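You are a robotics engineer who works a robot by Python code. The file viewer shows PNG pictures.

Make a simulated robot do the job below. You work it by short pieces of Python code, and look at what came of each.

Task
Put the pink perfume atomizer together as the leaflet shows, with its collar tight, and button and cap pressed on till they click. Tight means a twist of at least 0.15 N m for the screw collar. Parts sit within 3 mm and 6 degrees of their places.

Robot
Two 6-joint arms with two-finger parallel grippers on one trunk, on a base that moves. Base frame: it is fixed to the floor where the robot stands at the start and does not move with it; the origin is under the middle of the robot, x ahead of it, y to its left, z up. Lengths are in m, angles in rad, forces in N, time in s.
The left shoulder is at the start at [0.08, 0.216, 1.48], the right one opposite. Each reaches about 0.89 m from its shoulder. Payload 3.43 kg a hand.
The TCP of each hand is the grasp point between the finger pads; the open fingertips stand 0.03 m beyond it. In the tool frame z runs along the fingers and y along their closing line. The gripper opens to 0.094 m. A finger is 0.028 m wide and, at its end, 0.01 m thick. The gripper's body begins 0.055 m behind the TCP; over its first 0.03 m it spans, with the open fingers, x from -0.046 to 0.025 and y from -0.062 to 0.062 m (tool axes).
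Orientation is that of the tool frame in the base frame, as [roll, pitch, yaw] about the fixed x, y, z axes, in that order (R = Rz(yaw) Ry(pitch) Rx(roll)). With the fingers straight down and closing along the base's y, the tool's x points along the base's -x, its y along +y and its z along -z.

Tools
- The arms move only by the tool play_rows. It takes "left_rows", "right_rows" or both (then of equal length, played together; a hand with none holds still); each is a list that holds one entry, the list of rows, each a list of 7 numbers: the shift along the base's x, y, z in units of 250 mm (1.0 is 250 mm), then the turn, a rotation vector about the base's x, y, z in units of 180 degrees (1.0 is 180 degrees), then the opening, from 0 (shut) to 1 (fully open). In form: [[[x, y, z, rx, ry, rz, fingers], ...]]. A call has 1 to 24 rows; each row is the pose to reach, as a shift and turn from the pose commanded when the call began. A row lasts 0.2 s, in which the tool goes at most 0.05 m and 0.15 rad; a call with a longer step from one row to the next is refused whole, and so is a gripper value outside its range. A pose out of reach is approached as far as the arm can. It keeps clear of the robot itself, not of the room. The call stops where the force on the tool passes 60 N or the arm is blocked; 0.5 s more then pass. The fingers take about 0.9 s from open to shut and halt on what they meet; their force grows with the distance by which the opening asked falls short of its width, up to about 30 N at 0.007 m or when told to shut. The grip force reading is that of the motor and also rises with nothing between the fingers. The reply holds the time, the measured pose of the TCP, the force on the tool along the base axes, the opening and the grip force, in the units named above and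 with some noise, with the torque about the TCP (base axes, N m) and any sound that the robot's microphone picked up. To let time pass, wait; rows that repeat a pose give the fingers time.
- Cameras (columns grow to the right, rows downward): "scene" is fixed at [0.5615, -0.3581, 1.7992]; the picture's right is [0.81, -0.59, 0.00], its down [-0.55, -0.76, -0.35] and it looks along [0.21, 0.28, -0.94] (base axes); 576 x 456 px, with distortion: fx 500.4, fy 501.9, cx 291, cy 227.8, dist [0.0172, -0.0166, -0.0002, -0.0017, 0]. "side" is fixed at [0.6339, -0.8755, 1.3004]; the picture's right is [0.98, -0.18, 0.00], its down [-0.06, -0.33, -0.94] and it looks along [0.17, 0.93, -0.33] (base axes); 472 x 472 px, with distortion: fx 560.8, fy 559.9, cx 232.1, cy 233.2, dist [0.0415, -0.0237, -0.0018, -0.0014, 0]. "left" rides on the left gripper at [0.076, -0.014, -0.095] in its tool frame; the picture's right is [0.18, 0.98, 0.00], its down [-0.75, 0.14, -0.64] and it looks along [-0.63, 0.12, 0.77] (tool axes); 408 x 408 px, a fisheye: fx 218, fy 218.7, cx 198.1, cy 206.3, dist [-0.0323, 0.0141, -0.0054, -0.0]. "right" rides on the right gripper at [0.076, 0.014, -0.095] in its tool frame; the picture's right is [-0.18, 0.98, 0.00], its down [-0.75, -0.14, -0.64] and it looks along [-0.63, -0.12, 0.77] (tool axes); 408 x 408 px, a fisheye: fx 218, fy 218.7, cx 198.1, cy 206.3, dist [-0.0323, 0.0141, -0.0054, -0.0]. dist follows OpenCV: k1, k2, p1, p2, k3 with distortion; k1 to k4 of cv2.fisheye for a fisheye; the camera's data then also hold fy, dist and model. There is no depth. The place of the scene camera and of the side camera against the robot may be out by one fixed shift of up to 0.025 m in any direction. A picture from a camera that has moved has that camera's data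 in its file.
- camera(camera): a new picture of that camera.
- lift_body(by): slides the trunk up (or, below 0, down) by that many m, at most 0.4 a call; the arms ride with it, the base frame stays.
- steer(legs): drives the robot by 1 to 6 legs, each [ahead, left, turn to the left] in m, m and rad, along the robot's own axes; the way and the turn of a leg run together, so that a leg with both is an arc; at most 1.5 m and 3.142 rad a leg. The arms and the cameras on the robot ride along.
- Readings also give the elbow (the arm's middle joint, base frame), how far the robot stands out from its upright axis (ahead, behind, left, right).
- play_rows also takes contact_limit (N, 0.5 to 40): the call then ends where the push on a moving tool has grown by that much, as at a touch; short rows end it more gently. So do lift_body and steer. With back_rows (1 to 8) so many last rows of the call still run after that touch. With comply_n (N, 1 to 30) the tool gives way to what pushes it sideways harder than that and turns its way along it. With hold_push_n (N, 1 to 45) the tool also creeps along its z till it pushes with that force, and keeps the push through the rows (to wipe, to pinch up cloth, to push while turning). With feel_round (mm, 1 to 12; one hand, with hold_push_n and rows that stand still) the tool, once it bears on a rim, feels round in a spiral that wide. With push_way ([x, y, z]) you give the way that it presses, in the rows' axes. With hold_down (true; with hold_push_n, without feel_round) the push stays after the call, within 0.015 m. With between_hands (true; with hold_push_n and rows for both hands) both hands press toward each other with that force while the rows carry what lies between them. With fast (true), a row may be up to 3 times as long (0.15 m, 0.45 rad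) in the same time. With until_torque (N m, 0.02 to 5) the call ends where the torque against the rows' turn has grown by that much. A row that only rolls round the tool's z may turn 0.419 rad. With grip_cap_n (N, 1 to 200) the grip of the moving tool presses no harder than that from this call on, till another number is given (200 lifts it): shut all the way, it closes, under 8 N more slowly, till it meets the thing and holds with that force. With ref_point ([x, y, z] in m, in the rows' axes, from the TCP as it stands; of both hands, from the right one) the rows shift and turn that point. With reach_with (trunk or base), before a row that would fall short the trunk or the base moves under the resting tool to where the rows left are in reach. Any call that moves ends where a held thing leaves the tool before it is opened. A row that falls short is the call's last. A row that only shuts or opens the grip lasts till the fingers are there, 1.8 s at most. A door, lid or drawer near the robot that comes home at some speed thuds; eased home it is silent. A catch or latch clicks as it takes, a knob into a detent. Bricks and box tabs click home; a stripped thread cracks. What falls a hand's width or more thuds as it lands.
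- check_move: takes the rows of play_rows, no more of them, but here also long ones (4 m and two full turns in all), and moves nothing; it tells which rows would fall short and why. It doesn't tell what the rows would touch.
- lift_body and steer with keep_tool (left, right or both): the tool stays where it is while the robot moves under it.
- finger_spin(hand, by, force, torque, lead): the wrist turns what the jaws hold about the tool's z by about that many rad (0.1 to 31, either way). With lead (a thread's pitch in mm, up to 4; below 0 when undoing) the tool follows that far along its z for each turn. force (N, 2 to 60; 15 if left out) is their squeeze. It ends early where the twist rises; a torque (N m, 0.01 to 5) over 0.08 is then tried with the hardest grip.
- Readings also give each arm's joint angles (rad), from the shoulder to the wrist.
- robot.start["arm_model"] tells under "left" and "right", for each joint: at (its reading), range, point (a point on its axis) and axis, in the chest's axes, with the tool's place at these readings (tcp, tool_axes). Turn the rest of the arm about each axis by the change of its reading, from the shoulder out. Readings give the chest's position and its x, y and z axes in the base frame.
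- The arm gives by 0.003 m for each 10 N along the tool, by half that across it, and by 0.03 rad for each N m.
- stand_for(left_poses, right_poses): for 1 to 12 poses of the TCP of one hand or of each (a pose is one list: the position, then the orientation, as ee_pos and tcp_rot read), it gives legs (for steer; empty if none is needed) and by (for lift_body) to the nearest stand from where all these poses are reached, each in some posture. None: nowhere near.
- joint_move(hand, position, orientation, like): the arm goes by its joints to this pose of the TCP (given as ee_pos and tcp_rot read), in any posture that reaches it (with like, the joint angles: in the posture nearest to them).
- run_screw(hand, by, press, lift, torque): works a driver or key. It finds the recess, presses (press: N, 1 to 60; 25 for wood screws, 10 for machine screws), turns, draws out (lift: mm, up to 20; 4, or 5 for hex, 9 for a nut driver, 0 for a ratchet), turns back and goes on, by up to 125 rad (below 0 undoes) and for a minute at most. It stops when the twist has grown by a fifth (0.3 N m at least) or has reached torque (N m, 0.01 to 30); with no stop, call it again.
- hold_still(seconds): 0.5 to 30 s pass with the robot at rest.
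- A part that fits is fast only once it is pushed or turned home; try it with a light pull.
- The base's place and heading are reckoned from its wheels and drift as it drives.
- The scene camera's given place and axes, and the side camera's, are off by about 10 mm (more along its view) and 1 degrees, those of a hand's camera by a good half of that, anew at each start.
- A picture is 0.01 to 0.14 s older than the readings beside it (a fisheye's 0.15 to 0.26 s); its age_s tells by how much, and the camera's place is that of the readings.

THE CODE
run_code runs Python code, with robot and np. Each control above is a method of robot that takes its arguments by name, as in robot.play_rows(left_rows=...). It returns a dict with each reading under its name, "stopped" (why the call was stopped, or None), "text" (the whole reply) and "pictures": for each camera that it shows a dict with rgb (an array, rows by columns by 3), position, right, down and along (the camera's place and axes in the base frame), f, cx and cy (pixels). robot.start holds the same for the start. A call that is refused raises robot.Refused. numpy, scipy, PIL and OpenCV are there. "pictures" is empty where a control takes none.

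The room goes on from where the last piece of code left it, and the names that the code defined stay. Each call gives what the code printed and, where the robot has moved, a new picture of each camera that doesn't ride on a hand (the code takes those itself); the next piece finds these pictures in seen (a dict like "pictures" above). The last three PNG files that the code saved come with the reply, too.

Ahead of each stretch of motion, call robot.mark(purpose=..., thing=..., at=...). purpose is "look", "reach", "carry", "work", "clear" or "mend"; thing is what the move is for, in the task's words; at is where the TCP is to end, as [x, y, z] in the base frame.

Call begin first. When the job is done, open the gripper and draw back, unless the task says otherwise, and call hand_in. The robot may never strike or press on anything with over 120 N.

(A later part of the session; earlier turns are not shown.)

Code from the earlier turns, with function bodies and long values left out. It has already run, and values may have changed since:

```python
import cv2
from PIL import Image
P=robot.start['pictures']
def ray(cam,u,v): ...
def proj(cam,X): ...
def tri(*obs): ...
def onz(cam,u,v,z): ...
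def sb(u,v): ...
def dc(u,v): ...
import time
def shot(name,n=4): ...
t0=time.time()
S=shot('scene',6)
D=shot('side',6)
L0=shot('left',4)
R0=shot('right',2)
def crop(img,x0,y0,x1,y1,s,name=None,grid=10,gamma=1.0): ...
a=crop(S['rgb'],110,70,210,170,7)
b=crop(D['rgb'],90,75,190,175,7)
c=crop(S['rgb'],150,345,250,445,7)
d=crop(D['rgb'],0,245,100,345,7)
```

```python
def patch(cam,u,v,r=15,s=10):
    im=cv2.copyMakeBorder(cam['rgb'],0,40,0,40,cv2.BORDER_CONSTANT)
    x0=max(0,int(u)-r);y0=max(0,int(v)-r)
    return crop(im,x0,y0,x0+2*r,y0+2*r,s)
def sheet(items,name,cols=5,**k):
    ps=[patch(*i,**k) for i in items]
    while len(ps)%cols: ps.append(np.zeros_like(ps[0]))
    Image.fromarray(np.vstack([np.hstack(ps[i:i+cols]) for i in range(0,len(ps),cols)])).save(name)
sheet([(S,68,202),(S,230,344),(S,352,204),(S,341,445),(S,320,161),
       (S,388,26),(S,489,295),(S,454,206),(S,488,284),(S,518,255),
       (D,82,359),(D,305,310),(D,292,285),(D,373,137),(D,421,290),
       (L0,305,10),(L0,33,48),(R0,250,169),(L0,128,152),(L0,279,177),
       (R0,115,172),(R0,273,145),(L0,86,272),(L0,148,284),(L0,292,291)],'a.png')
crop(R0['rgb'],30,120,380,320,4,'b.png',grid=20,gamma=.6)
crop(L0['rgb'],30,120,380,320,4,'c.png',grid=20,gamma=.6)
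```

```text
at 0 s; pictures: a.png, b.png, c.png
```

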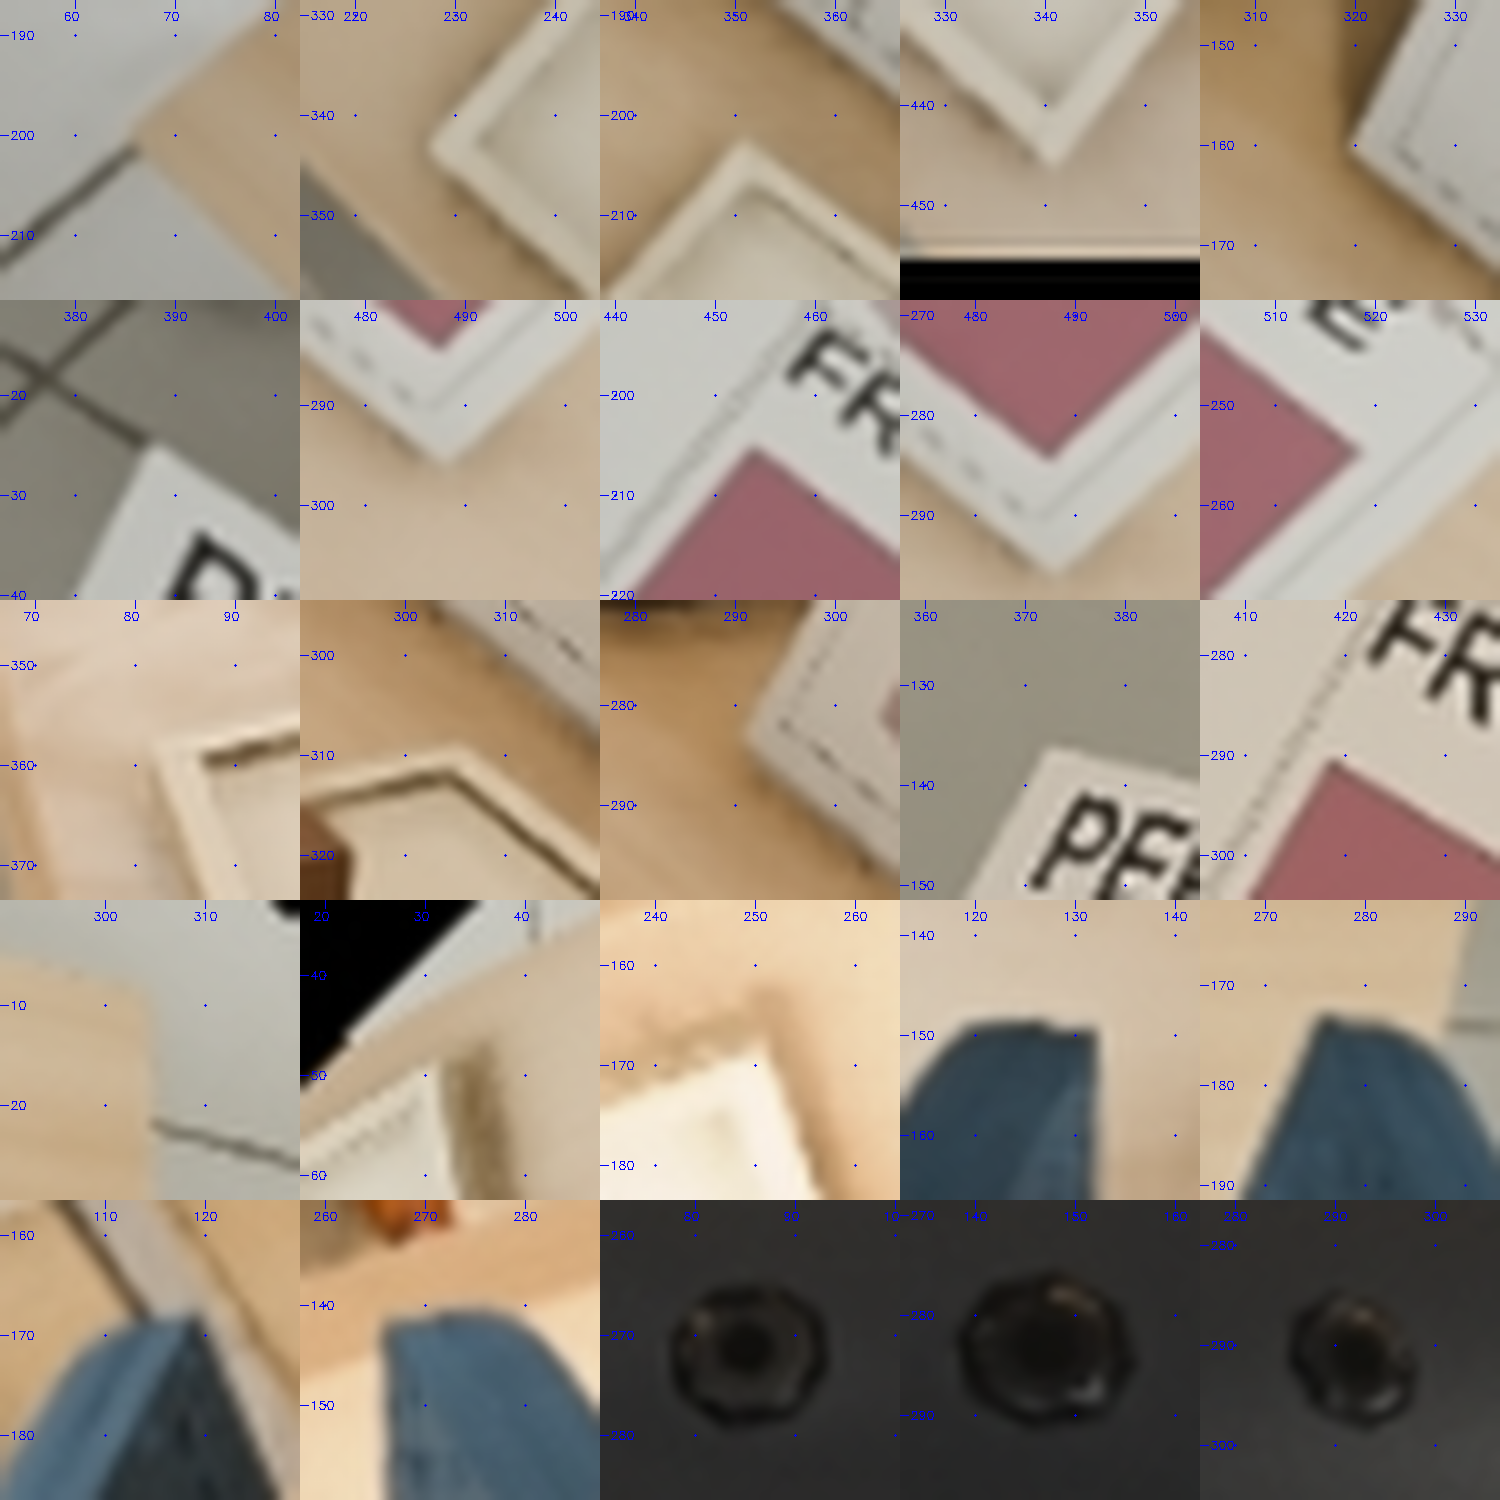

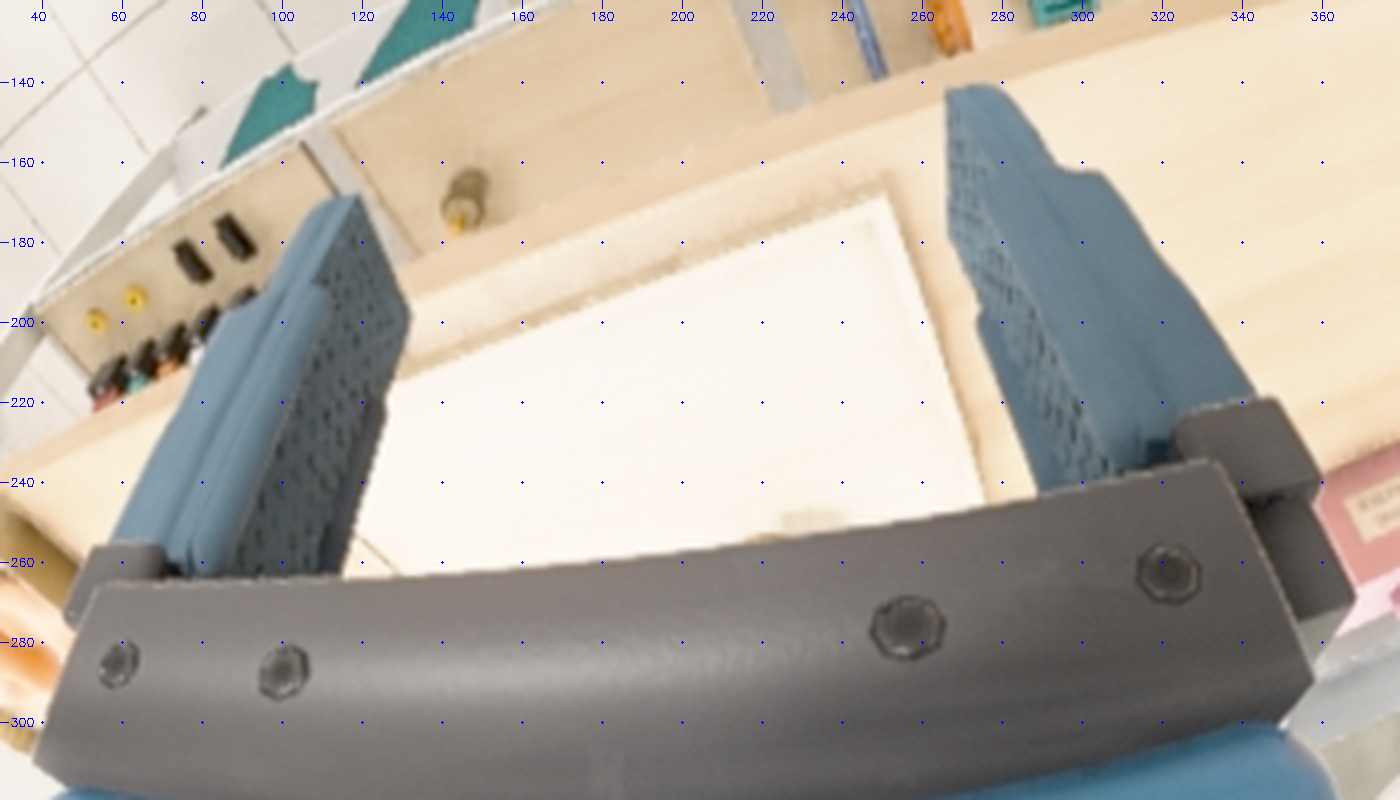

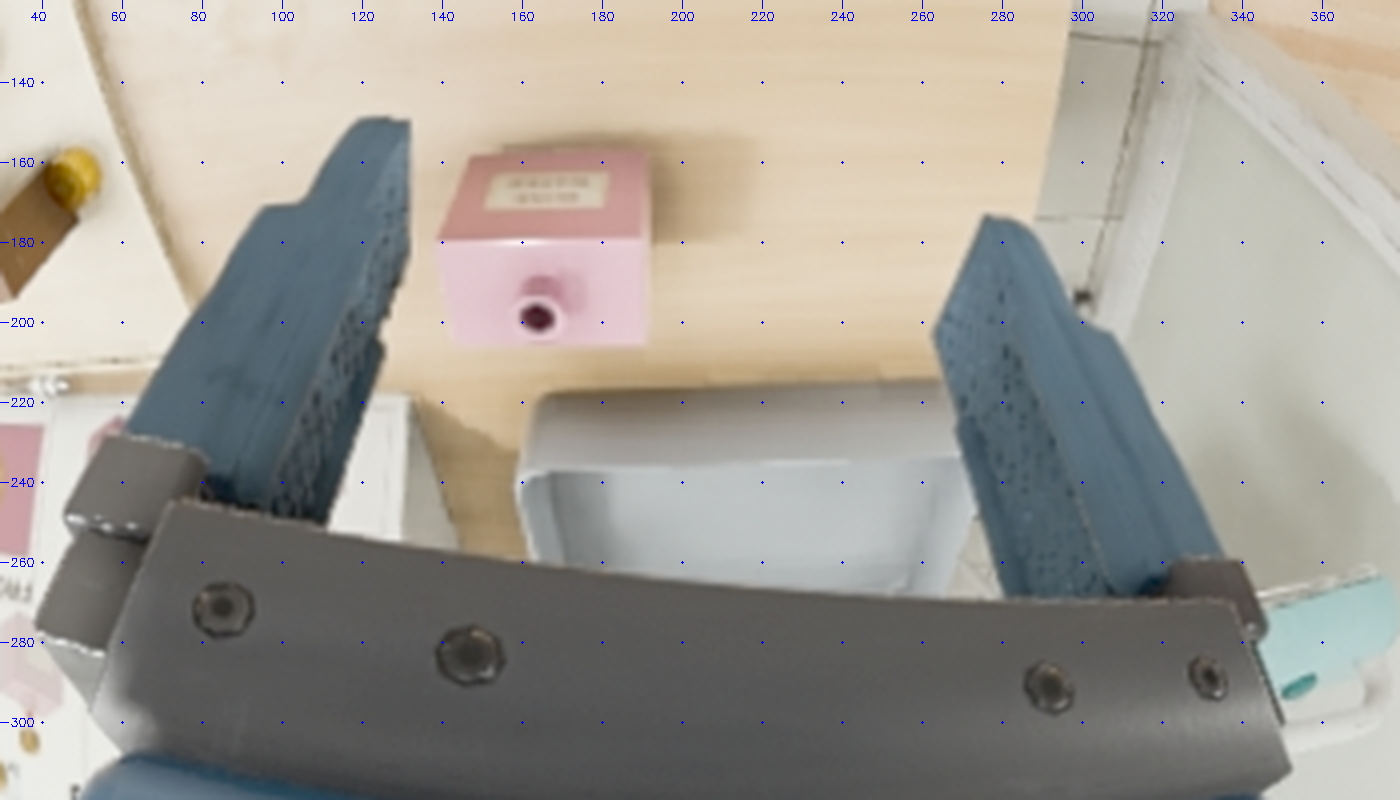

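```python
from scipy.spatial.transform import Rotation as Rot
from scipy.optimize import least_squares
def RM(rpy): return Rot.from_euler('xyz',rpy).as_matrix()
st=robot.start
pose0={h:(np.array(st[h+'_ee_pos']),RM(st[h+'_tcp_rot'])) for h in('left','right')}
print(pose0, L0['position'],R0['position'])
def corr(cam,p):
    A=np.stack([cam['right'],cam['down'],cam['along']],1)
    c=dict(cam); c['position']=cam['position']+A@p[:3]; B=A@Rot.from_rotvec(p[3:]).as_matrix()
    c['right'],c['down'],c['along']=B.T; return c
V={'S':('scene',S),'D':('side',D),'L0':('left',L0),'R0':('right',R0)}
OB={
'neck':{'S':(244.0,147.9),'D':(213.7,232.6),'L0':(163.8,198.9),'R0':(383,271.6)},
'b_nr':{'S':(250.2,173.2),'D':(207.8,249.1),'L0':(138.3,179.8),'R0':(368.8,266.5)},
'b_nl':{'S':(220.6,148),'D':(194.2,234.8),'L0':(190.7,179.2),'R0':(397.3,252.3)},
'b_fr':{'S':(268.3,155.8),'D':(234.2,245.6),'L0':(142.6,206.2),'R0':(362.8,279)},
'b_fl':{'S':(239.8,131),'L0':(191.5,205.9)},
'bb_nr':{'S':(252,188.8),'D':(208,284.8),'L0':(147,158.3)},
'bb_nl':{'D':(195,268.7),'L0':(191.6,156.6),'R0':(382.3,228.3)},
's_hole':{'S':(353.3,265.3),'D':(267.5,309.3),'L0':(17.2,188.7)},
's_fl':{'S':(342.7,243.4),'D':(266.7,295.5),'L0':(33.3,194.7)},
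's_fr':{'S':(378.2,271.2),'D':(294.8,319.6),'L0':(11,198)},
's_nr':{'S':(364.7,287),'D':(268.9,325.4),'L0':(3.3,183)},
's_nl':{'S':(329.3,259.2),'D':(242.5,300.5),'L0':(25,177.3)},
'sb_nr':{'S':(359.8,297),'D':(267.2,371.4)},
'captop':{'S':(325.4,305.8),'D':(212.9,335)},
't_nl':{'S':(227,343.3),'D':(81.5,358.2),'L0':(31.3,48.5),'R0':(250.7,167.8)},
't_fl':{'S':(351,202.3),'D':(305.7,309)},
't_fr':{'S':(460.9,285.1),'D':(417.6,397.8),'L0':(15,214.3)},
'table':{'S':(65.3,200.8),'D':(40.3,256),'L0':(304.3,8.7)},
'l_bl':{'S':(319.2,160.3),'D':(290.8,283.5),'L0':(131.5,218)},
'l_tl':{'S':(387.8,24.6),'D':(372.2,135.9)},
'l_br':{'S':(488,296.2),'L0':(9.8,218)},
'p_bl':{'S':(427.8,236.8),'D':(386.3,345.3),'L0':(40.8,226)},
'p_tl':{'S':(453.8,205),'D':(418.5,290.3)},
'p_br':{'S':(487.3,284.7),'L0':(11.8,224.4)},
'ptip':{'S':(443.2,263.8),'D':(401.2,380.6)},
'pstem':{'S':(404.4,238),'D':(356.7,343.8)},
'but':{'S':(385.4,309.5),'D':(292.3,380.7)},
}
def tp(pose,x): return pose[0]+pose[1]@np.array(x)
KN=[('R0',tp(pose0['right'],[.0135,-.047,.0295]),(119.5,167.7),1.),('R0',tp(pose0['right'],[-.0135,-.047,.0295]),(132,199),1.5),
    ('R0',tp(pose0['right'],[.0135,.047,.0295]),(265.7,141.5),1.),('R0',tp(pose0['right'],[-.0135,.047,.0295]),(266.5,178),2),
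    ('L0',tp(pose0['left'],[.0135,-.047,.0295]),(132.2,149.3),1.),('L0',tp(pose0['left'],[-.0135,-.047,.0295]),(132,184),2),
    ('L0',tp(pose0['left'],[.0135,.047,.0295]),(275.5,173),1.),('L0',tp(pose0['left'],[-.0135,.047,.0295]),(262.7,203),1.5),
    ('S',tp(pose0['left'],[0,-.053,.030]),(177.2,158.6),1.),('D',tp(pose0['left'],[0,-.055,.030]),(140,168.6),.7),
    ('D',tp(pose0['right'],[-.014,.047,.030]),(33,298),1),('D',tp(pose0['right'],[-.014,-.055,.030]),(19,338.4),1)]
SAMEZ=[['b_nr','b_nl','b_fr','b_fl'],['s_hole','s_fl','s_fr','s_nr','s_nl'],['t_nl','t_fl','t_fr'],['bb_nr','bb_nl','table'],['l_bl','l_br'],['p_bl','p_br']]
CN=['scene','side','left','right']
def BA(show=True):
    global CP,PT
    names=[n for n in OB if len(OB[n])>1]
    X0=np.array([tri(*[(V[v][1],*uv) for v,uv in OB[n].items()])[0] for n in names])
    byv={v:([i for i,n in enumerate(names) if v in OB[n]],np.array([OB[n][v] for n in names if v in OB[n]])) for v in V}
    def res(x,dbg=False):
        cp=dict(zip(CN,x[:24].reshape(4,6)));X=x[24:].reshape(-1,3);r=[]
        C={v:corr(c,cp[k]) for v,(k,c) in V.items()}
        for v,(ix,uv) in byv.items():
            if not ix: continue
            e=proj(C[v],X[ix])-uv; r+=list(e.ravel()/.4)
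            if dbg: print(v,'rms',np.sqrt((e**2).mean()).round(2),[(names[i],q.round(1)) for i,q in zip(ix,e) if np.abs(q).max()>.9])
        for v,Y,uv,s in KN:
            e=proj(C[v],Y)[0]-uv; r+=list(e/s)
            if dbg and np.abs(e).max()>1: print('kn',v,uv,e.round(1))
        for g in SAMEZ:
            z=np.array([X[names.index(n),2] for n in g if n in names]); r+=list((z-z.mean())/.0005)
        for k in CN:
            r+=list(cp[k][:3]/(.015 if k in CN[:2] else .004))+list(cp[k][3:]/(.015 if k in CN[:2] else .008))
        return np.array(r)
    s=least_squares(res,np.r_[np.zeros(24),X0.ravel()],loss='soft_l1',x_scale=.01)
    CP=dict(zip(CN,s.x[:24].reshape(4,6)));PT=dict(zip(names,s.x[24:].reshape(-1,3)))
    res(s.x,True)
    for k in CN: print(k,CP[k])
    if show:
        for n in PT: print(n,PT[n])
BA()
def C(v): return corr(V[v][1],CP[V[v][0]])
```

```text
{'left': (array([0.6286, 0.121 , 1.1063]), array([[-1.    ,  0.0006, -0.    ],
       [ 0.0006,  1.    , -0.0006],
       [ 0.    , -0.0006, -1.    ]])), 'right': (array([ 0.466 , -0.2393,  0.9995]), array([[-1.    ,  0.0016, -0.001 ],
       [ 0.0016,  1.    , -0.0006],
       [ 0.001 , -0.0006, -1.    ]]))} [0.5513 0.1071 1.2004] [ 0.3911 -0.2261  1.0949]
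S rms 0.2 []
D rms 0.11 []
L0 rms 0.22 []
R0 rms 0.1 []
kn R0 (132, 199) [1.3 0.1]
kn L0 (262.7, 203) [-1.3  0.3]
scene [-0.0105  0.0012  0.0128 -0.002  -0.0021 -0.0052]
side [-0.0177  0.0091 -0.0112 -0.0055  0.0011 -0.0028]
left [-0.003  -0.0004  0.0027  0.0001 -0.0027  0.0027]
right [ 0.0034 -0.0001  0.0073 -0.0018  0.0019  0.0047]
neck [0.7582 0.0894 0.9437]
b_nr [0.7409 0.0461 0.9286]
b_nl [0.7257 0.1243 0.9289]
b_fr [0.7909 0.0548 0.929 ]
b_fl [0.7764 0.1337 0.9288]
bb_nr [0.7404 0.0461 0.8583]
bb_nl [0.7254 0.1239 0.8584]
s_hole [ 0.7877 -0.213   0.9357]
s_fl [ 0.7971 -0.1699  0.9355]
s_fr [ 0.8167 -0.247   0.9354]
s_nr [ 0.7793 -0.2556  0.9353]
s_nl [ 0.7593 -0.1794  0.9353]
sb_nr [ 0.7783 -0.2573  0.8662]
captop [ 0.7073 -0.2398  0.919 ]
t_nl [ 0.5319 -0.1852  0.8695]
t_fl [ 0.8819 -0.0976  0.8693]
t_fr [ 0.9461 -0.35    0.8695]
table [0.4209 0.2438 0.8584]
l_bl [0.8894 0.0172 0.862 ]
l_tl [1.0382 0.05   1.1228]
l_br [ 0.9761 -0.3955  0.862 ]
p_bl [ 0.9542 -0.2427  0.8795]
p_tl [ 0.9981 -0.2333  0.957 ]
p_br [ 0.9822 -0.3779  0.8793]
ptip [ 0.9507 -0.2993  0.8598]
pstem [ 0.9206 -0.2173  0.8702]
but [ 0.7989 -0.304   0.8806]
at 0 s; pictures: none, as the robot has not moved
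```

```python
Sc=C('S');Dc=C('D')
ZT=.8582
e=[onz(Sc,*p,ZT) for p in[(65.3,200.8),(211,345),(249.5,379),(328,455)]];print('edge',e)
for z in (0.05,0.15,0.25): print('base front',z,[onz(Sc,*p,z) for p in[(75,318),(100,327),(115,346),(125,365),(178,450)]])
print('collar top',tri((Sc,323.9,258.9),(Dc,243.3,326.8)))
def Rtool(x,z):
    x=np.array(x,float);z=np.array(z,float);z/=np.linalg.norm(z);x=x-z*(x@z);x/=np.linalg.norm(x);return np.stack([x,np.cross(z,x),z],1)
def rpy(R): return Rot.from_matrix(R).as_euler('xyz')
def pl(p,R): return [float(a) for a in list(p)+list(rpy(R))]
nn=np.array([.9786,.2056,0]);ll=np.array([-.2056,.9786,0]);up=np.array([0,0,1.])
Rp=Rtool([-.345,.939,0],-up)
a=np.radians(15);RL=Rtool(up,nn*np.cos(a)-up*np.sin(a))
rp=[pl([.922,-.222,.90],Rp),pl([.758,.089,1.03],Rtool(-nn,-up)),pl([.758,.089,.96],Rtool(-nn,-up)),pl([.77,-.145,.9],Rp)]
lp=[pl([.743,.086,.903],RL)]
print(robot.stand_for(right_poses=rp,left_poses=lp)['text'])
print(robot.stand_for(right_poses=rp[:1])['text'])
print(robot.stand_for(right_poses=[pl([1.02,-.2,.9],Rp)])['text'])
print(robot.stand_for(right_poses=[pl([.922,-.222,.9],Rp)],left_poses=[pl([.86,.2,.9],Rp)])['text'])
crop(S['rgb'],0,280,260,456,5,'a.png',grid=20,gamma=.7)
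crop(R0['rgb'],0,0,408,260,4,'b.png',grid=20)
```

```text
edge [array([0.4204, 0.2425, 0.8582]), array([ 0.5056, -0.1682,  0.8582]), array([ 0.5295, -0.2581,  0.8582]), array([ 0.5691, -0.4374,  0.8582])]
base front 0.05 [array([0.1306, 0.3403, 0.05  ]), array([0.1859, 0.2627, 0.05  ]), array([0.1968, 0.1762, 0.05  ]), array([0.194 , 0.1016, 0.05  ]), array([ 0.2039, -0.2253,  0.05  ])]
base front 0.15 [array([0.1551, 0.3006, 0.15  ]), array([0.2071, 0.2274, 0.15  ]), array([0.2175, 0.1459, 0.15  ]), array([0.2148, 0.0756, 0.15  ]), array([ 0.2241, -0.2324,  0.15  ])]
base front 0.25 [array([0.1795, 0.2609, 0.25  ]), array([0.2284, 0.1922, 0.25  ]), array([0.2381, 0.1157, 0.25  ]), array([0.2356, 0.0497, 0.25  ]), array([ 0.2443, -0.2396,  0.25  ])]
collar top (array([ 0.7644, -0.1626,  0.8832]), [7.514025036935134e-05, 7.51402503695036e-05])
legs: None
by: None
legs: [[0.15, -0.15, 0.0], [0.0, 0.0, 1.047]]
by: -0.2
legs: None
by: None
legs: None
by: None
at 0 s; pictures: scene, side, a.png, b.png
```

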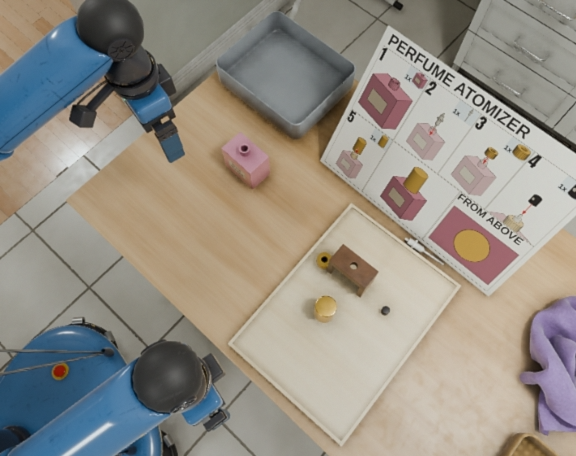

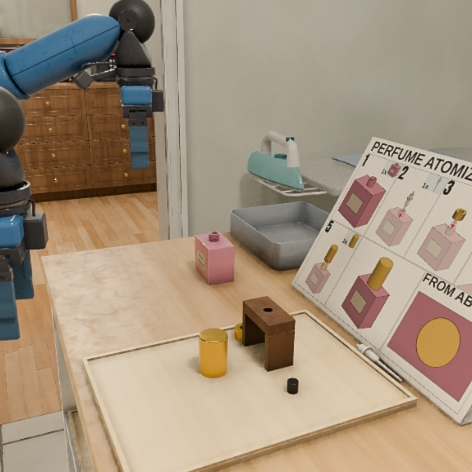

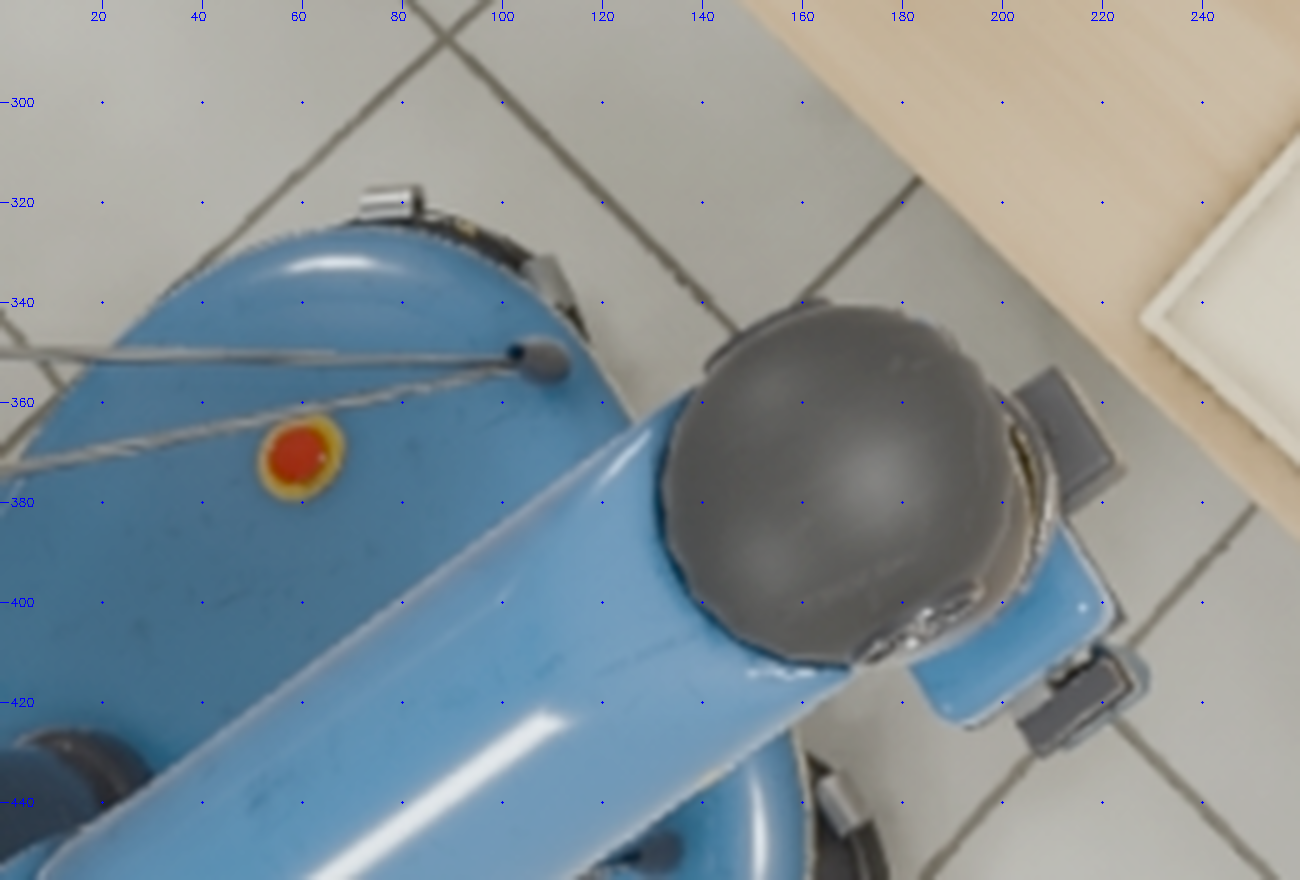

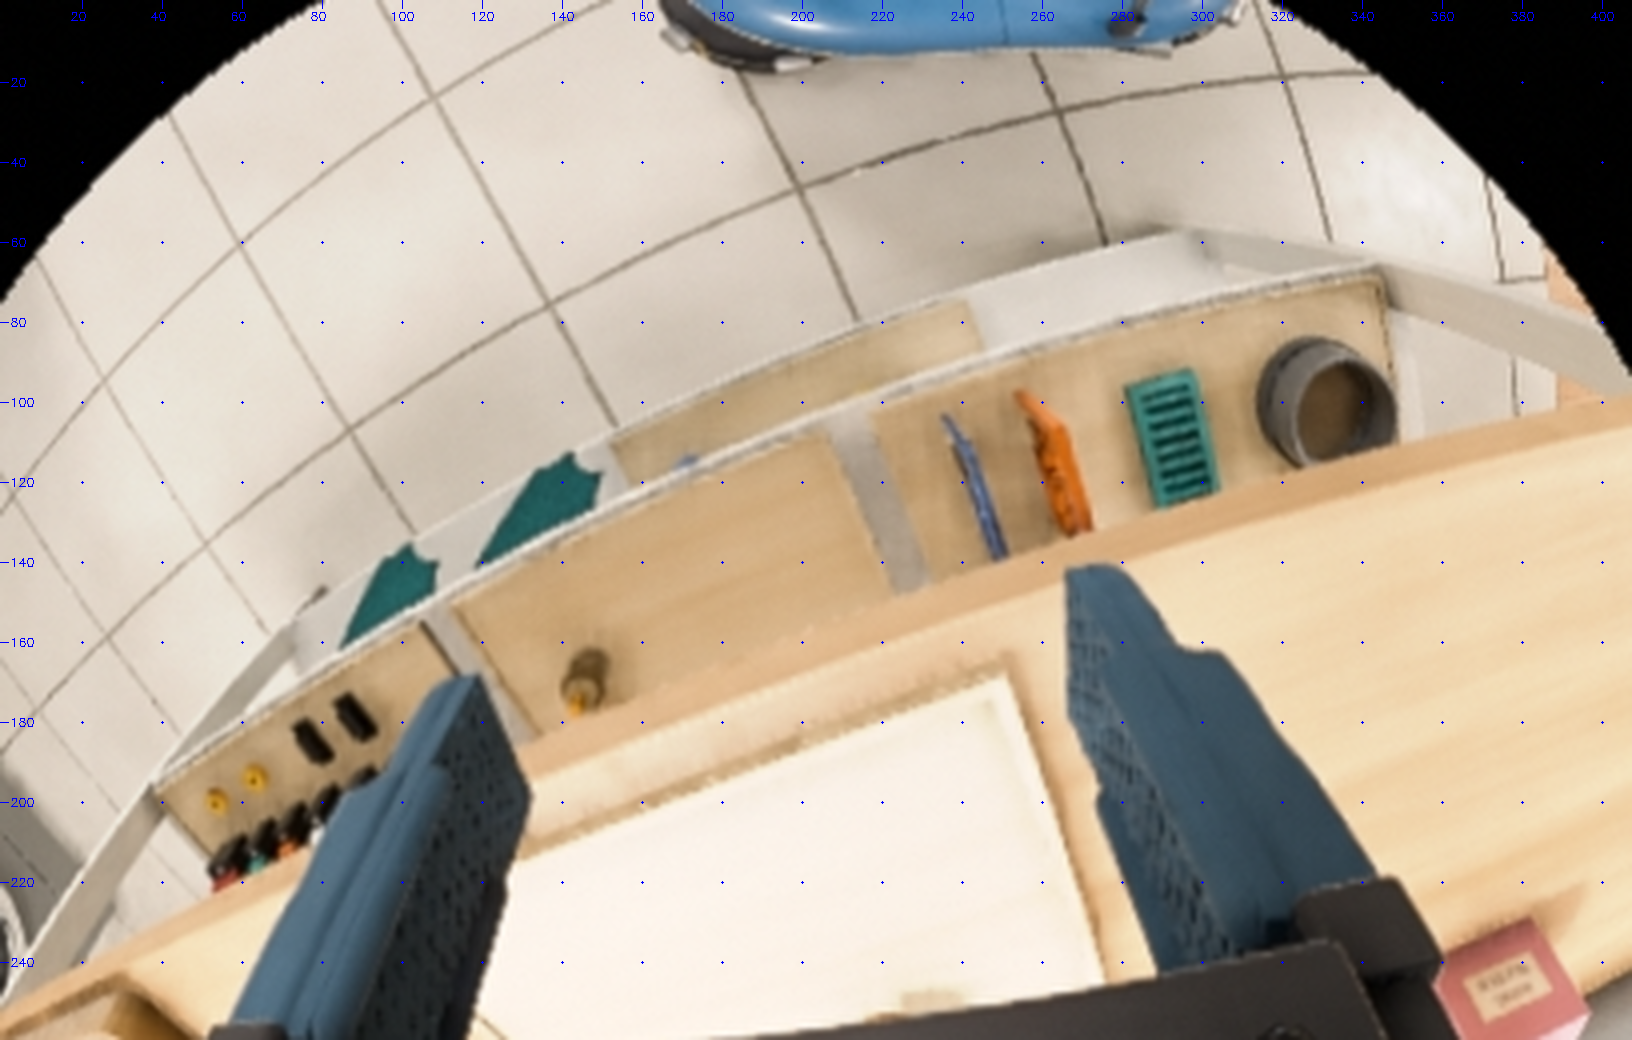

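```python
Rc=C('R0')
print('wheel',[onz(Rc,197,17.5,z) for z in(.03,.06,.1)],'shell',[onz(Rc,215,13,z) for z in(.06,.12,.2)])
print('leg foot n',onz(Rc,292,57,0)@nn,onz(Rc,81,147,0)@nn,'shelf',[onz(Rc,200,86,z)@nn for z in(.05,.1,.15)])
AM=robot.start['arm_model']
def fk(h,q,base):
    m=AM[h];R=np.eye(3);t=np.zeros(3);pts=[]
    for i in range(7):
        p=np.array(m['point'][i]);pts.append(R@p+t)
        ax=np.array(m['axis'][i])
        if np.linalg.norm(ax)<.5: continue
        Ri=Rot.from_rotvec(ax/np.linalg.norm(ax)*(q[i]-m['at'][i])).as_matrix()
        t=t+R@(p-Ri@p);R=R@Ri
    B=RM([0,0,base[3]]);b=np.array(base[:3])
    return B@(R@np.array(m['tcp'])+t)+b,B@R@np.array(m['tool_axes']).T,[B@p+b for p in pts]
def ik(h,p,R,base,q0):
    ix=[0,1,3,4,5,6]
    def f(x):
        q=np.zeros(7);q[ix]=x;a,b,_=fk(h,q,base)
        return np.r_[a-p,.2*Rot.from_matrix(b@R.T).as_rotvec()]
    rg=np.array(AM[h]['range'])[ix]
    s=least_squares(f,np.clip(np.array(q0)[ix],rg[:,0]+1e-3,rg[:,1]-1e-3),bounds=(rg[:,0],rg[:,1]))
    q=np.zeros(7);q[ix]=s.x
    return q,np.linalg.norm(s.fun)
def nl(p): return np.array([p@nn,p@ll,p[2]])
def W(n,l,z): return n*nn+l*ll+z*up
neck=PT['neck']
for bl,bz in[(-.14,1.37),(-.1,1.36)]:
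    b=W(.185,bl,bz);base=[*b,.207];print(base)
    qr=st['right_joint angles'];ql=st['left_joint angles']
    def hz(a): return nn*np.cos(np.radians(a))+ll*np.sin(np.radians(a))
    for nme,h,p,R,q0 in[('pump','right',np.array([.922,-.222,.90]),Rp,qr),('pump up','right',np.array([.90,-.222,1.0]),Rp,qr),
        ('ins45','right',neck+up*.017-hz(45)*.03,Rtool(up,hz(45)),[0,.3,0,1,0,.3,0]),('ins60','right',neck+up*.017-hz(60)*.03,Rtool(up,hz(60)),[0,.3,0,1,1,.3,1]),
        ('ins60b','right',neck+up*.017-hz(60)*.03,Rtool(up,hz(60)),[0,.3,0,1,2,-.5,-1]),('ins60c','right',neck+up*.017-hz(60)*.03,Rtool(up,hz(60)),[0,.3,0,1,-2,-.5,1]),
        ('collar','right',np.array([.764,-.163,.9]),Rp,qr),('top','right',neck+up*.11,Rtool(-nn,-up),qr),('low','right',neck+up*.02,Rtool(-nn,-up),qr),
        ('cap','right',np.array([.707,-.24,.92]),Rtool(-nn,-up),qr),('capup','right',np.array([.707,-.2,1.02]),Rtool(-nn,-up),qr),
        ('hold','left',np.array([.743,.086,.903]),RL,[0,.3,0,1,1,.3,1]),('hold','left',np.array([.743,.086,.903]),RL,[0,.3,0,1,-2,-.5,1]),('hold','left',np.array([.743,.086,.903]),RL,[0,.3,0,1,2,-.5,-1]),
        ('holdside','left',neck*[1,1,0]+ll*.03+up*.9,Rtool(up,-ll*np.cos(.35)-up*np.sin(.35)),[0,.3,0,1,-1.5,-1.5,0]),('holdside','left',neck*[1,1,0]+ll*.03+up*.9,Rtool(up,-ll*np.cos(.35)-up*np.sin(.35)),[0,.3,0,1,1.5,-1.5,0])]:
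        q,e=ik(h,p,R,base,q0);pts=fk(h,q,base)[2]
        print(nme,q.round(2),round(e,4),'elbow',nl(pts[3]).round(3),'wrist',nl(pts[5]).round(3))
```

```text
wheel [array([ 0.2065, -0.1876,  0.03  ]), array([ 0.2119, -0.1886,  0.06  ]), array([ 0.219 , -0.1899,  0.1   ])] shell [array([ 0.2018, -0.1081,  0.06  ]), array([ 0.2131, -0.1148,  0.12  ]), array([ 0.2282, -0.1238,  0.2   ])]
leg foot n 0.4843928214454454 0.49304532906745163 shelf [np.float64(0.48670194573492254), np.float64(0.4797306842969251), np.float64(0.4727594228589275)]
[np.float64(0.209825), np.float64(-0.09896800000000001), np.float64(1.37), 0.207]
pump [ 0.09  0.76  0.    0.85  0.   -1.6   1.34] 0.0 elbow [ 0.539 -0.379  1.132] wrist [ 0.857 -0.407  1.105]
pump up [ 0.08  0.71  0.    1.25  0.   -1.96  1.34] 0.0 elbow [ 0.528 -0.377  1.12 ] wrist [ 0.835 -0.402  1.205]
ins45 [-0.35 -0.01  0.    1.55 -1.5   0.43 -1.65] 0.0 elbow [ 0.297 -0.344  1.008] wrist [ 0.594 -0.235  0.961]
ins60 [-0.22  0.1   0.    1.42  1.62 -0.83  1.5 ] 0.0 elbow [ 0.335 -0.34   1.013] wrist [ 0.643 -0.272  0.961]
ins60b [-0.22  0.1   0.    1.42  1.62 -0.83  1.5 ] 0.0 elbow [ 0.335 -0.34   1.013] wrist [ 0.643 -0.272  0.961]
ins60c [-0.22  0.1   0.    1.42 -1.53  0.83 -1.64] 0.0 elbow [ 0.335 -0.34   1.013] wrist [ 0.643 -0.272  0.961]
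collar [-0.09  0.29  0.    1.62  0.   -1.91  1.51] 0.0 elbow [ 0.404 -0.344  1.034] wrist [ 0.714 -0.317  1.105]
top [-0.53  0.76  0.    1.3   0.   -2.01  0.53] 0.0182 elbow [ 0.504 -0.217  1.133] wrist [ 0.761 -0.068  1.249]
low [-0.53  0.69  0.    1.18  0.   -1.86  0.53] 0.0 elbow [ 0.488 -0.226  1.113] wrist [ 0.76  -0.068  1.169]
cap [ 0.07  0.1   0.    1.93  0.   -2.01 -0.07] 0.006 elbow [ 0.338 -0.36   1.013] wrist [ 0.638 -0.38   1.122]
capup [-0.04  0.1   0.    2.16  0.   -2.01  0.04] 0.0601 elbow [ 0.338 -0.353  1.013] wrist [ 0.606 -0.343  1.186]
hold [-0.47 -0.1   0.    1.63  2.04  0.52  1.17] 0.0 elbow [0.266 0.075 1.006] wrist [ 0.547 -0.069  0.956]
hold [-0.47 -0.1   0.    1.63 -1.1  -0.52 -1.97] 0.0 elbow [0.266 0.075 1.006] wrist [ 0.547 -0.069  0.956]
hold [-0.47 -0.1   0.    1.63  2.04  0.52  1.17] 0.0 elbow [0.266 0.075 1.006] wrist [ 0.547 -0.069  0.956]
holdside [ 0.16  0.47  0.    0.93  1.2  -1.65  1.35] 0.0 elbow [0.458 0.106 1.063] wrist [0.76  0.154 0.97 ]
holdside [ 0.16  0.47  0.    0.93  1.2  -1.65  1.35] 0.0 elbow [0.458 0.106 1.063] wrist [0.76  0.154 0.97 ]
[np.float64(0.201601), np.float64(-0.059824), np.float64(1.36), 0.207]
pump [ 0.15  0.77  0.    0.84  0.   -1.62  1.27] 0.0 elbow [ 0.541 -0.358  1.127] wrist [ 0.857 -0.407  1.105]
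pump up [ 0.15  0.73  0.    1.24  0.   -1.97  1.27] 0.0 elbow [ 0.532 -0.356  1.116] wrist [ 0.835 -0.402  1.205]
ins45 [-0.24 -0.04  0.    1.62 -1.58  0.54 -1.56] 0.0 elbow [ 0.286 -0.31   0.997] wrist [ 0.594 -0.235  0.961]
ins60 [-0.12  0.07  0.    1.48  1.58 -0.93  1.56] 0.0 elbow [ 0.328 -0.308  1.002] wrist [ 0.643 -0.272  0.961]
ins60b [-0.12  0.07  0.    1.48  1.58 -0.93  1.56] 0.0 elbow [ 0.328 -0.308  1.002] wrist [ 0.643 -0.272  0.961]
ins60c [-0.12  0.07  0.    1.48 -1.56  0.93 -1.59] 0.0 elbow [ 0.328 -0.308  1.002] wrist [ 0.643 -0.272  0.961]
collar [ 0.    0.29  0.    1.65  0.   -1.94  1.42] 0.0 elbow [ 0.405 -0.316  1.024] wrist [ 0.714 -0.317  1.105]
top [-0.46  0.69  0.    1.43  0.   -2.01  0.46] 0.0347 elbow [ 0.497 -0.2    1.105] wrist [ 0.757 -0.07   1.239]
low [-0.46  0.63  0.    1.3   0.   -1.94  0.46] 0.0 elbow [ 0.483 -0.207  1.09 ] wrist [ 0.76  -0.068  1.169]
cap [ 0.17  0.11  0.    1.94  0.   -2.01 -0.17] 0.0111 elbow [ 0.34  -0.329  1.004] wrist [ 0.635 -0.379  1.118]
capup [ 0.07  0.1   0.    2.18  0.   -2.01 -0.07] 0.0653 elbow [ 0.338 -0.32   1.003] wrist [ 0.603 -0.338  1.183]
hold [-0.58 -0.05  0.    1.61  2.01  0.62  1.21] 0.0 elbow [0.281 0.105 0.996] wrist [ 0.547 -0.069  0.956]
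hold [-0.58 -0.05  0.    1.61 -1.13 -0.62 -1.93] 0.0 elbow [0.281 0.105 0.996] wrist [ 0.547 -0.069  0.956]
hold [-0.58 -0.05  0.    1.61  2.01  0.62  1.21] 0.0 elbow [0.281 0.105 0.996] wrist [ 0.547 -0.069  0.956]
holdside [ 0.08  0.44  0.    1.01  1.21 -1.6   1.42] 0.0 elbow [0.451 0.13  1.048] wrist [0.76  0.154 0.97 ]
holdside [ 0.08  0.44  0.    1.01  1.21 -1.6   1.42] 0.0 elbow [0.451 0.13  1.048] wrist [0.76  0.154 0.97 ]
at 0 s; pictures: none, as the robot has not moved
```

```python
bl_=PT['b_nl']-PT['b_nr']+PT['b_fl']-PT['b_fr'];bl_[2]=0;bl_/=np.linalg.norm(bl_);print('bottle long axis',bl_)
a=np.radians(14);RL=Rtool(up,-bl_*np.cos(a)-up*np.sin(a));pL=neck*[1,1,0]+bl_*.035+up*(ZT+.046)
L1=np.linalg.norm(np.subtract(AM['right']['point'][3],AM['right']['point'][1]));L2=np.linalg.norm(np.subtract(AM['right']['point'][5],AM['right']['point'][3]));print(L1,L2)
def sh(base,s): return np.array(base[:3])+RM([0,0,base[3]])@np.array([.0796,s*.2157,0])
def reach(base,s,w):
    d=w-sh(base,s);r=np.linalg.norm(d);el=np.arcsin(d[2]/r)
    return r,el+np.arccos(np.clip((L2**2+r*r-L1**2)/(2*L2*r),-1,1))
w0=np.subtract(AM['right']['point'][5],AM['right']['point'][3]);lim=np.arcsin(w0[2]/L2)+2.007-1.944;print('lim',lim)
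Ws=[(-1,np.array([.922,-.222,1.105])),(-1,np.array([.91,-.222,1.17])),(-1,neck*[1,1,0]+up*1.245),(-1,np.array([.707,-.24,.94+.205])),(1,pL-RL[:,2]*.205),(1,pL-RL[:,2]*.265)]
out=[]
for n in np.arange(.14,.211,.01):
 for l in np.arange(-.3,-.05,.02):
  for z in np.arange(1.34,1.481,.01):
   for hd in (.1,.15,.207,.26):
    base=[*W(n,l,z),hd];rr=[reach(base,s,w) for s,w in Ws]
    m=min(min((L1+L2-r)/.02,(lim-e)/.08) for r,e in rr);out.append((m,n,l,z,hd))
out.sort(reverse=True)
for o in out[:8]+[o for o in out if o[4]==.207][:4]: print(np.round(o,3),np.round([reach([*W(*o[1:4]),o[4]],s,w) for s,w in Ws],3).tolist())
```

```text
bottle long axis [-0.1857  0.9826  0.    ]
0.3643146167806062 0.3197141379420059
lim 0.32043657444344653
[ 0.714  0.21  -0.16   1.42   0.1  ] [[0.67, -0.271], [0.631, 0.018], [0.611, 0.208], [0.466, 0.263], [0.661, -0.504], [0.665, -0.493]]
[ 0.686  0.21  -0.12   1.43   0.15 ] [[0.668, -0.275], [0.628, 0.011], [0.584, 0.266], [0.465, 0.236], [0.669, -0.565], [0.668, -0.533]]
[ 0.685  0.21  -0.18   1.42   0.1  ] [[0.669, -0.268], [0.631, 0.019], [0.622, 0.175], [0.467, 0.262], [0.665, -0.523], [0.67, -0.525]]
[ 0.663  0.21  -0.14   1.42   0.1  ] [[0.671, -0.278], [0.632, 0.014], [0.601, 0.238], [0.467, 0.262], [0.658, -0.49], [0.66, -0.468]]
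[ 0.653  0.21  -0.14   1.42   0.15 ] [[0.661, -0.22], [0.622, 0.047], [0.591, 0.267], [0.458, 0.268], [0.664, -0.52], [0.666, -0.498]]
[ 0.65  0.21 -0.16  1.42  0.15] [[0.66, -0.214], [0.621, 0.05], [0.601, 0.239], [0.457, 0.268], [0.667, -0.536], [0.671, -0.527]]
[ 0.615  0.2   -0.12   1.42   0.15 ] [[0.672, -0.285], [0.633, 0.011], [0.59, 0.27], [0.467, 0.262], [0.669, -0.544], [0.668, -0.514]]
[ 0.583  0.21  -0.12   1.42   0.1  ] [[0.672, -0.29], [0.633, 0.009], [0.592, 0.264], [0.468, 0.261], [0.655, -0.479], [0.655, -0.449]]
[ 0.318  0.21  -0.12   1.43   0.207] [[0.657, -0.218], [0.617, 0.044], [0.572, 0.295], [0.456, 0.242], [0.677, -0.623], [0.676, -0.587]]
[ 0.308  0.21  -0.16   1.42   0.207] [[0.649, -0.165], [0.61, 0.082], [0.589, 0.272], [0.447, 0.274], [0.675, -0.588], [0.678, -0.586]]
[ 0.284  0.21  -0.14   1.42   0.207] [[0.651, -0.17], [0.611, 0.079], [0.579, 0.298], [0.448, 0.274], [0.672, -0.566], [0.673, -0.545]]
[ 0.245  0.2   -0.16   1.41   0.207] [[0.653, -0.165], [0.615, 0.086], [0.594, 0.276], [0.449, 0.301], [0.675, -0.57], [0.678, -0.572]]
at 0 s; pictures: none, as the robot has not moved
```

```python
Lc=C('L0')
print('wall foot scene',[nl(onz(Sc,*p,0)) for p in[(178,100),(215,68),(280,8)]])
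print('wall foot L0',[nl(onz(Lc,*p,0)) for p in[(323,124),(305,195)]])
print('tub',[nl(onz(Lc,*p,ZT)) for p in[(165,218),(260,215)]], nl(tri((Dc,231,211),(Sc,217,66))[0]))
tgt=W(.21,-.15,0)[:2];th=.16
Vm=np.array([[np.sin(th),-(1-np.cos(th))],[1-np.cos(th),np.sin(th)]])/th
leg=np.linalg.solve(Vm,tgt);print(tgt,leg)
```

```text
wall foot scene [array([1.0602, 0.7283, 0.    ]), array([1.2787, 0.7298, 0.    ]), array([1.7081, 0.7468, 0.    ])]
wall foot L0 [array([0.9147, 0.7651, 0.    ]), array([1.4783, 0.7664, 0.    ])]
tub [array([ 0.8781, -0.0918,  0.8582]), array([0.8758, 0.1139, 0.8582])] [0.8714 0.1212 0.9177]
[ 0.2363 -0.1036] [ 0.2276 -0.1223]
at 0 s; pictures: none, as the robot has not moved
```

```python
robot.mark(purpose='reach',thing='pump',at=[.735,-.265,1.0])
r=robot.steer(legs=[[float(leg[0]),float(leg[1]),th]]);print(r['text'])
last=r
```

```text
t: 6.3
left_ee_pos: [0.7969, 0.1131, 1.1067]
left_tcp_rot: [3.142, 0.0, -3.012]
left_force: [0.4, 0.3, -0.4]
left_torque: [-0.01, 0.0, 0.01]
left_grip_width: 0.0939
left_grip_force: 0.1
left_joint angles: [-0.169, 0.658, 0.0, 1.335, 0.0, -1.993, 0.168]
left_elbow: [0.4919, 0.1266, 1.215]
right_ee_pos: [0.683, -0.2651, 1.0002]
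right_tcp_rot: [-3.14, 0.0, -3.01]
right_force: [0.3, -0.1, 0.2]
right_torque: [-0.02, 0.03, -0.02]
right_grip_width: 0.0938
right_grip_force: 0.1
right_joint angles: [0.061, 0.113, 0.0, 1.831, 0.0, -1.944, -0.061]
right_elbow: [0.3751, -0.2916, 1.1226]
trunk travel left (down, up): [-0.811, 0.029]
robot x, y, heading: [0.1877, -0.0864, 0.139]
stands out: [0.674, 0.382, 0.376, 0.376]
chest position: [0.1902, -0.0895, 1.4785]
chest axes: [[0.9914, 0.131, -0.0003], [-0.131, 0.9914, 0.0], [0.0003, 0.0, 1.0]]
stops so far: 1
stopped in leg 1: the robot was blocked (the scanner: something stands in the base's way); the commanded pose is now the measured one
at 6 s; pictures: scene, side
```

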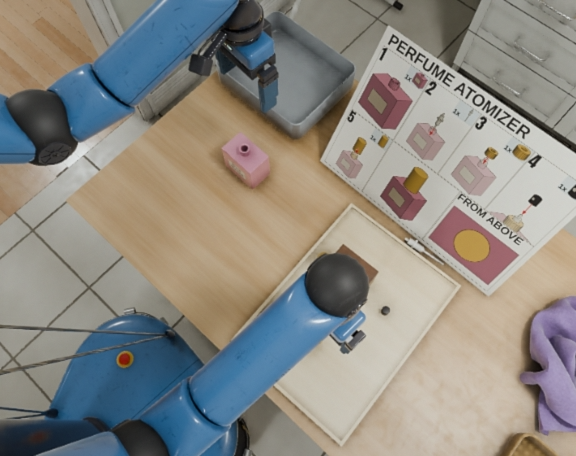

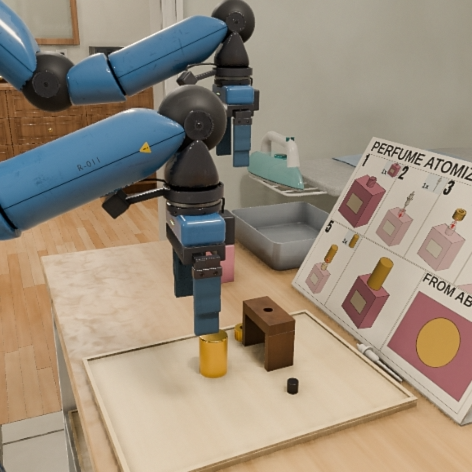

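```python
def pose(h,r=None):
    r=r or last;return np.array(r[h+'_ee_pos']),RM(r[h+'_tcp_rot'])
def view(key,name,n=3):
    V[key]=(name,shot(name,n));V[key][1]['pose']={h:pose(h) for h in('left','right')};return C(key)
L1c=view('L1','left');R1c=view('R1','right');D1c=view('D1','side');S1c=view('S1','scene')
def over(c,box,s,pts=None,name=None,gamma=1.,grid=10,col=(0,255,0),lines=None):
    im=crop(c['rgb'],*box,s,grid=grid,gamma=gamma)
    f=lambda X:(proj(c,X)-np.array(box[:2])+.5)*s
    if pts is not None:
        for u in f(pts):
            if np.abs(u).max()<5000: cv2.circle(im,(int(u[0]),int(u[1])),3,col,1)
    for l in (lines or []):
        cv2.polylines(im,[np.round(f(l)).astype(np.int32)],False,col,1)
    if name: Image.fromarray(im).save(name)
    return im
def tips(h,w=None,ps=None,outer=False):
    ps=ps or pose(h);w=w or last[h+'_grip_width']
    return [tp(ps,[sx*.0135,sy*(w/2+o),.0295]) for sx in(1,-1) for sy in(1,-1) for o in ([0,.008] if outer else [0])]
allp=np.array(list(PT.values()))
over(R1c,(0,0,408,300),4,np.vstack([allp,tips('right')]),'a.png',grid=20)
over(L1c,(0,0,408,300),4,np.vstack([allp,tips('left')]),'b.png',grid=20)
over(D1c,(150,130,280,350),6,np.vstack([allp,tips('left',outer=True),tips('right',outer=True)]),'c.png')
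```

```text
at 6 s; pictures: a.png, b.png, c.png
```

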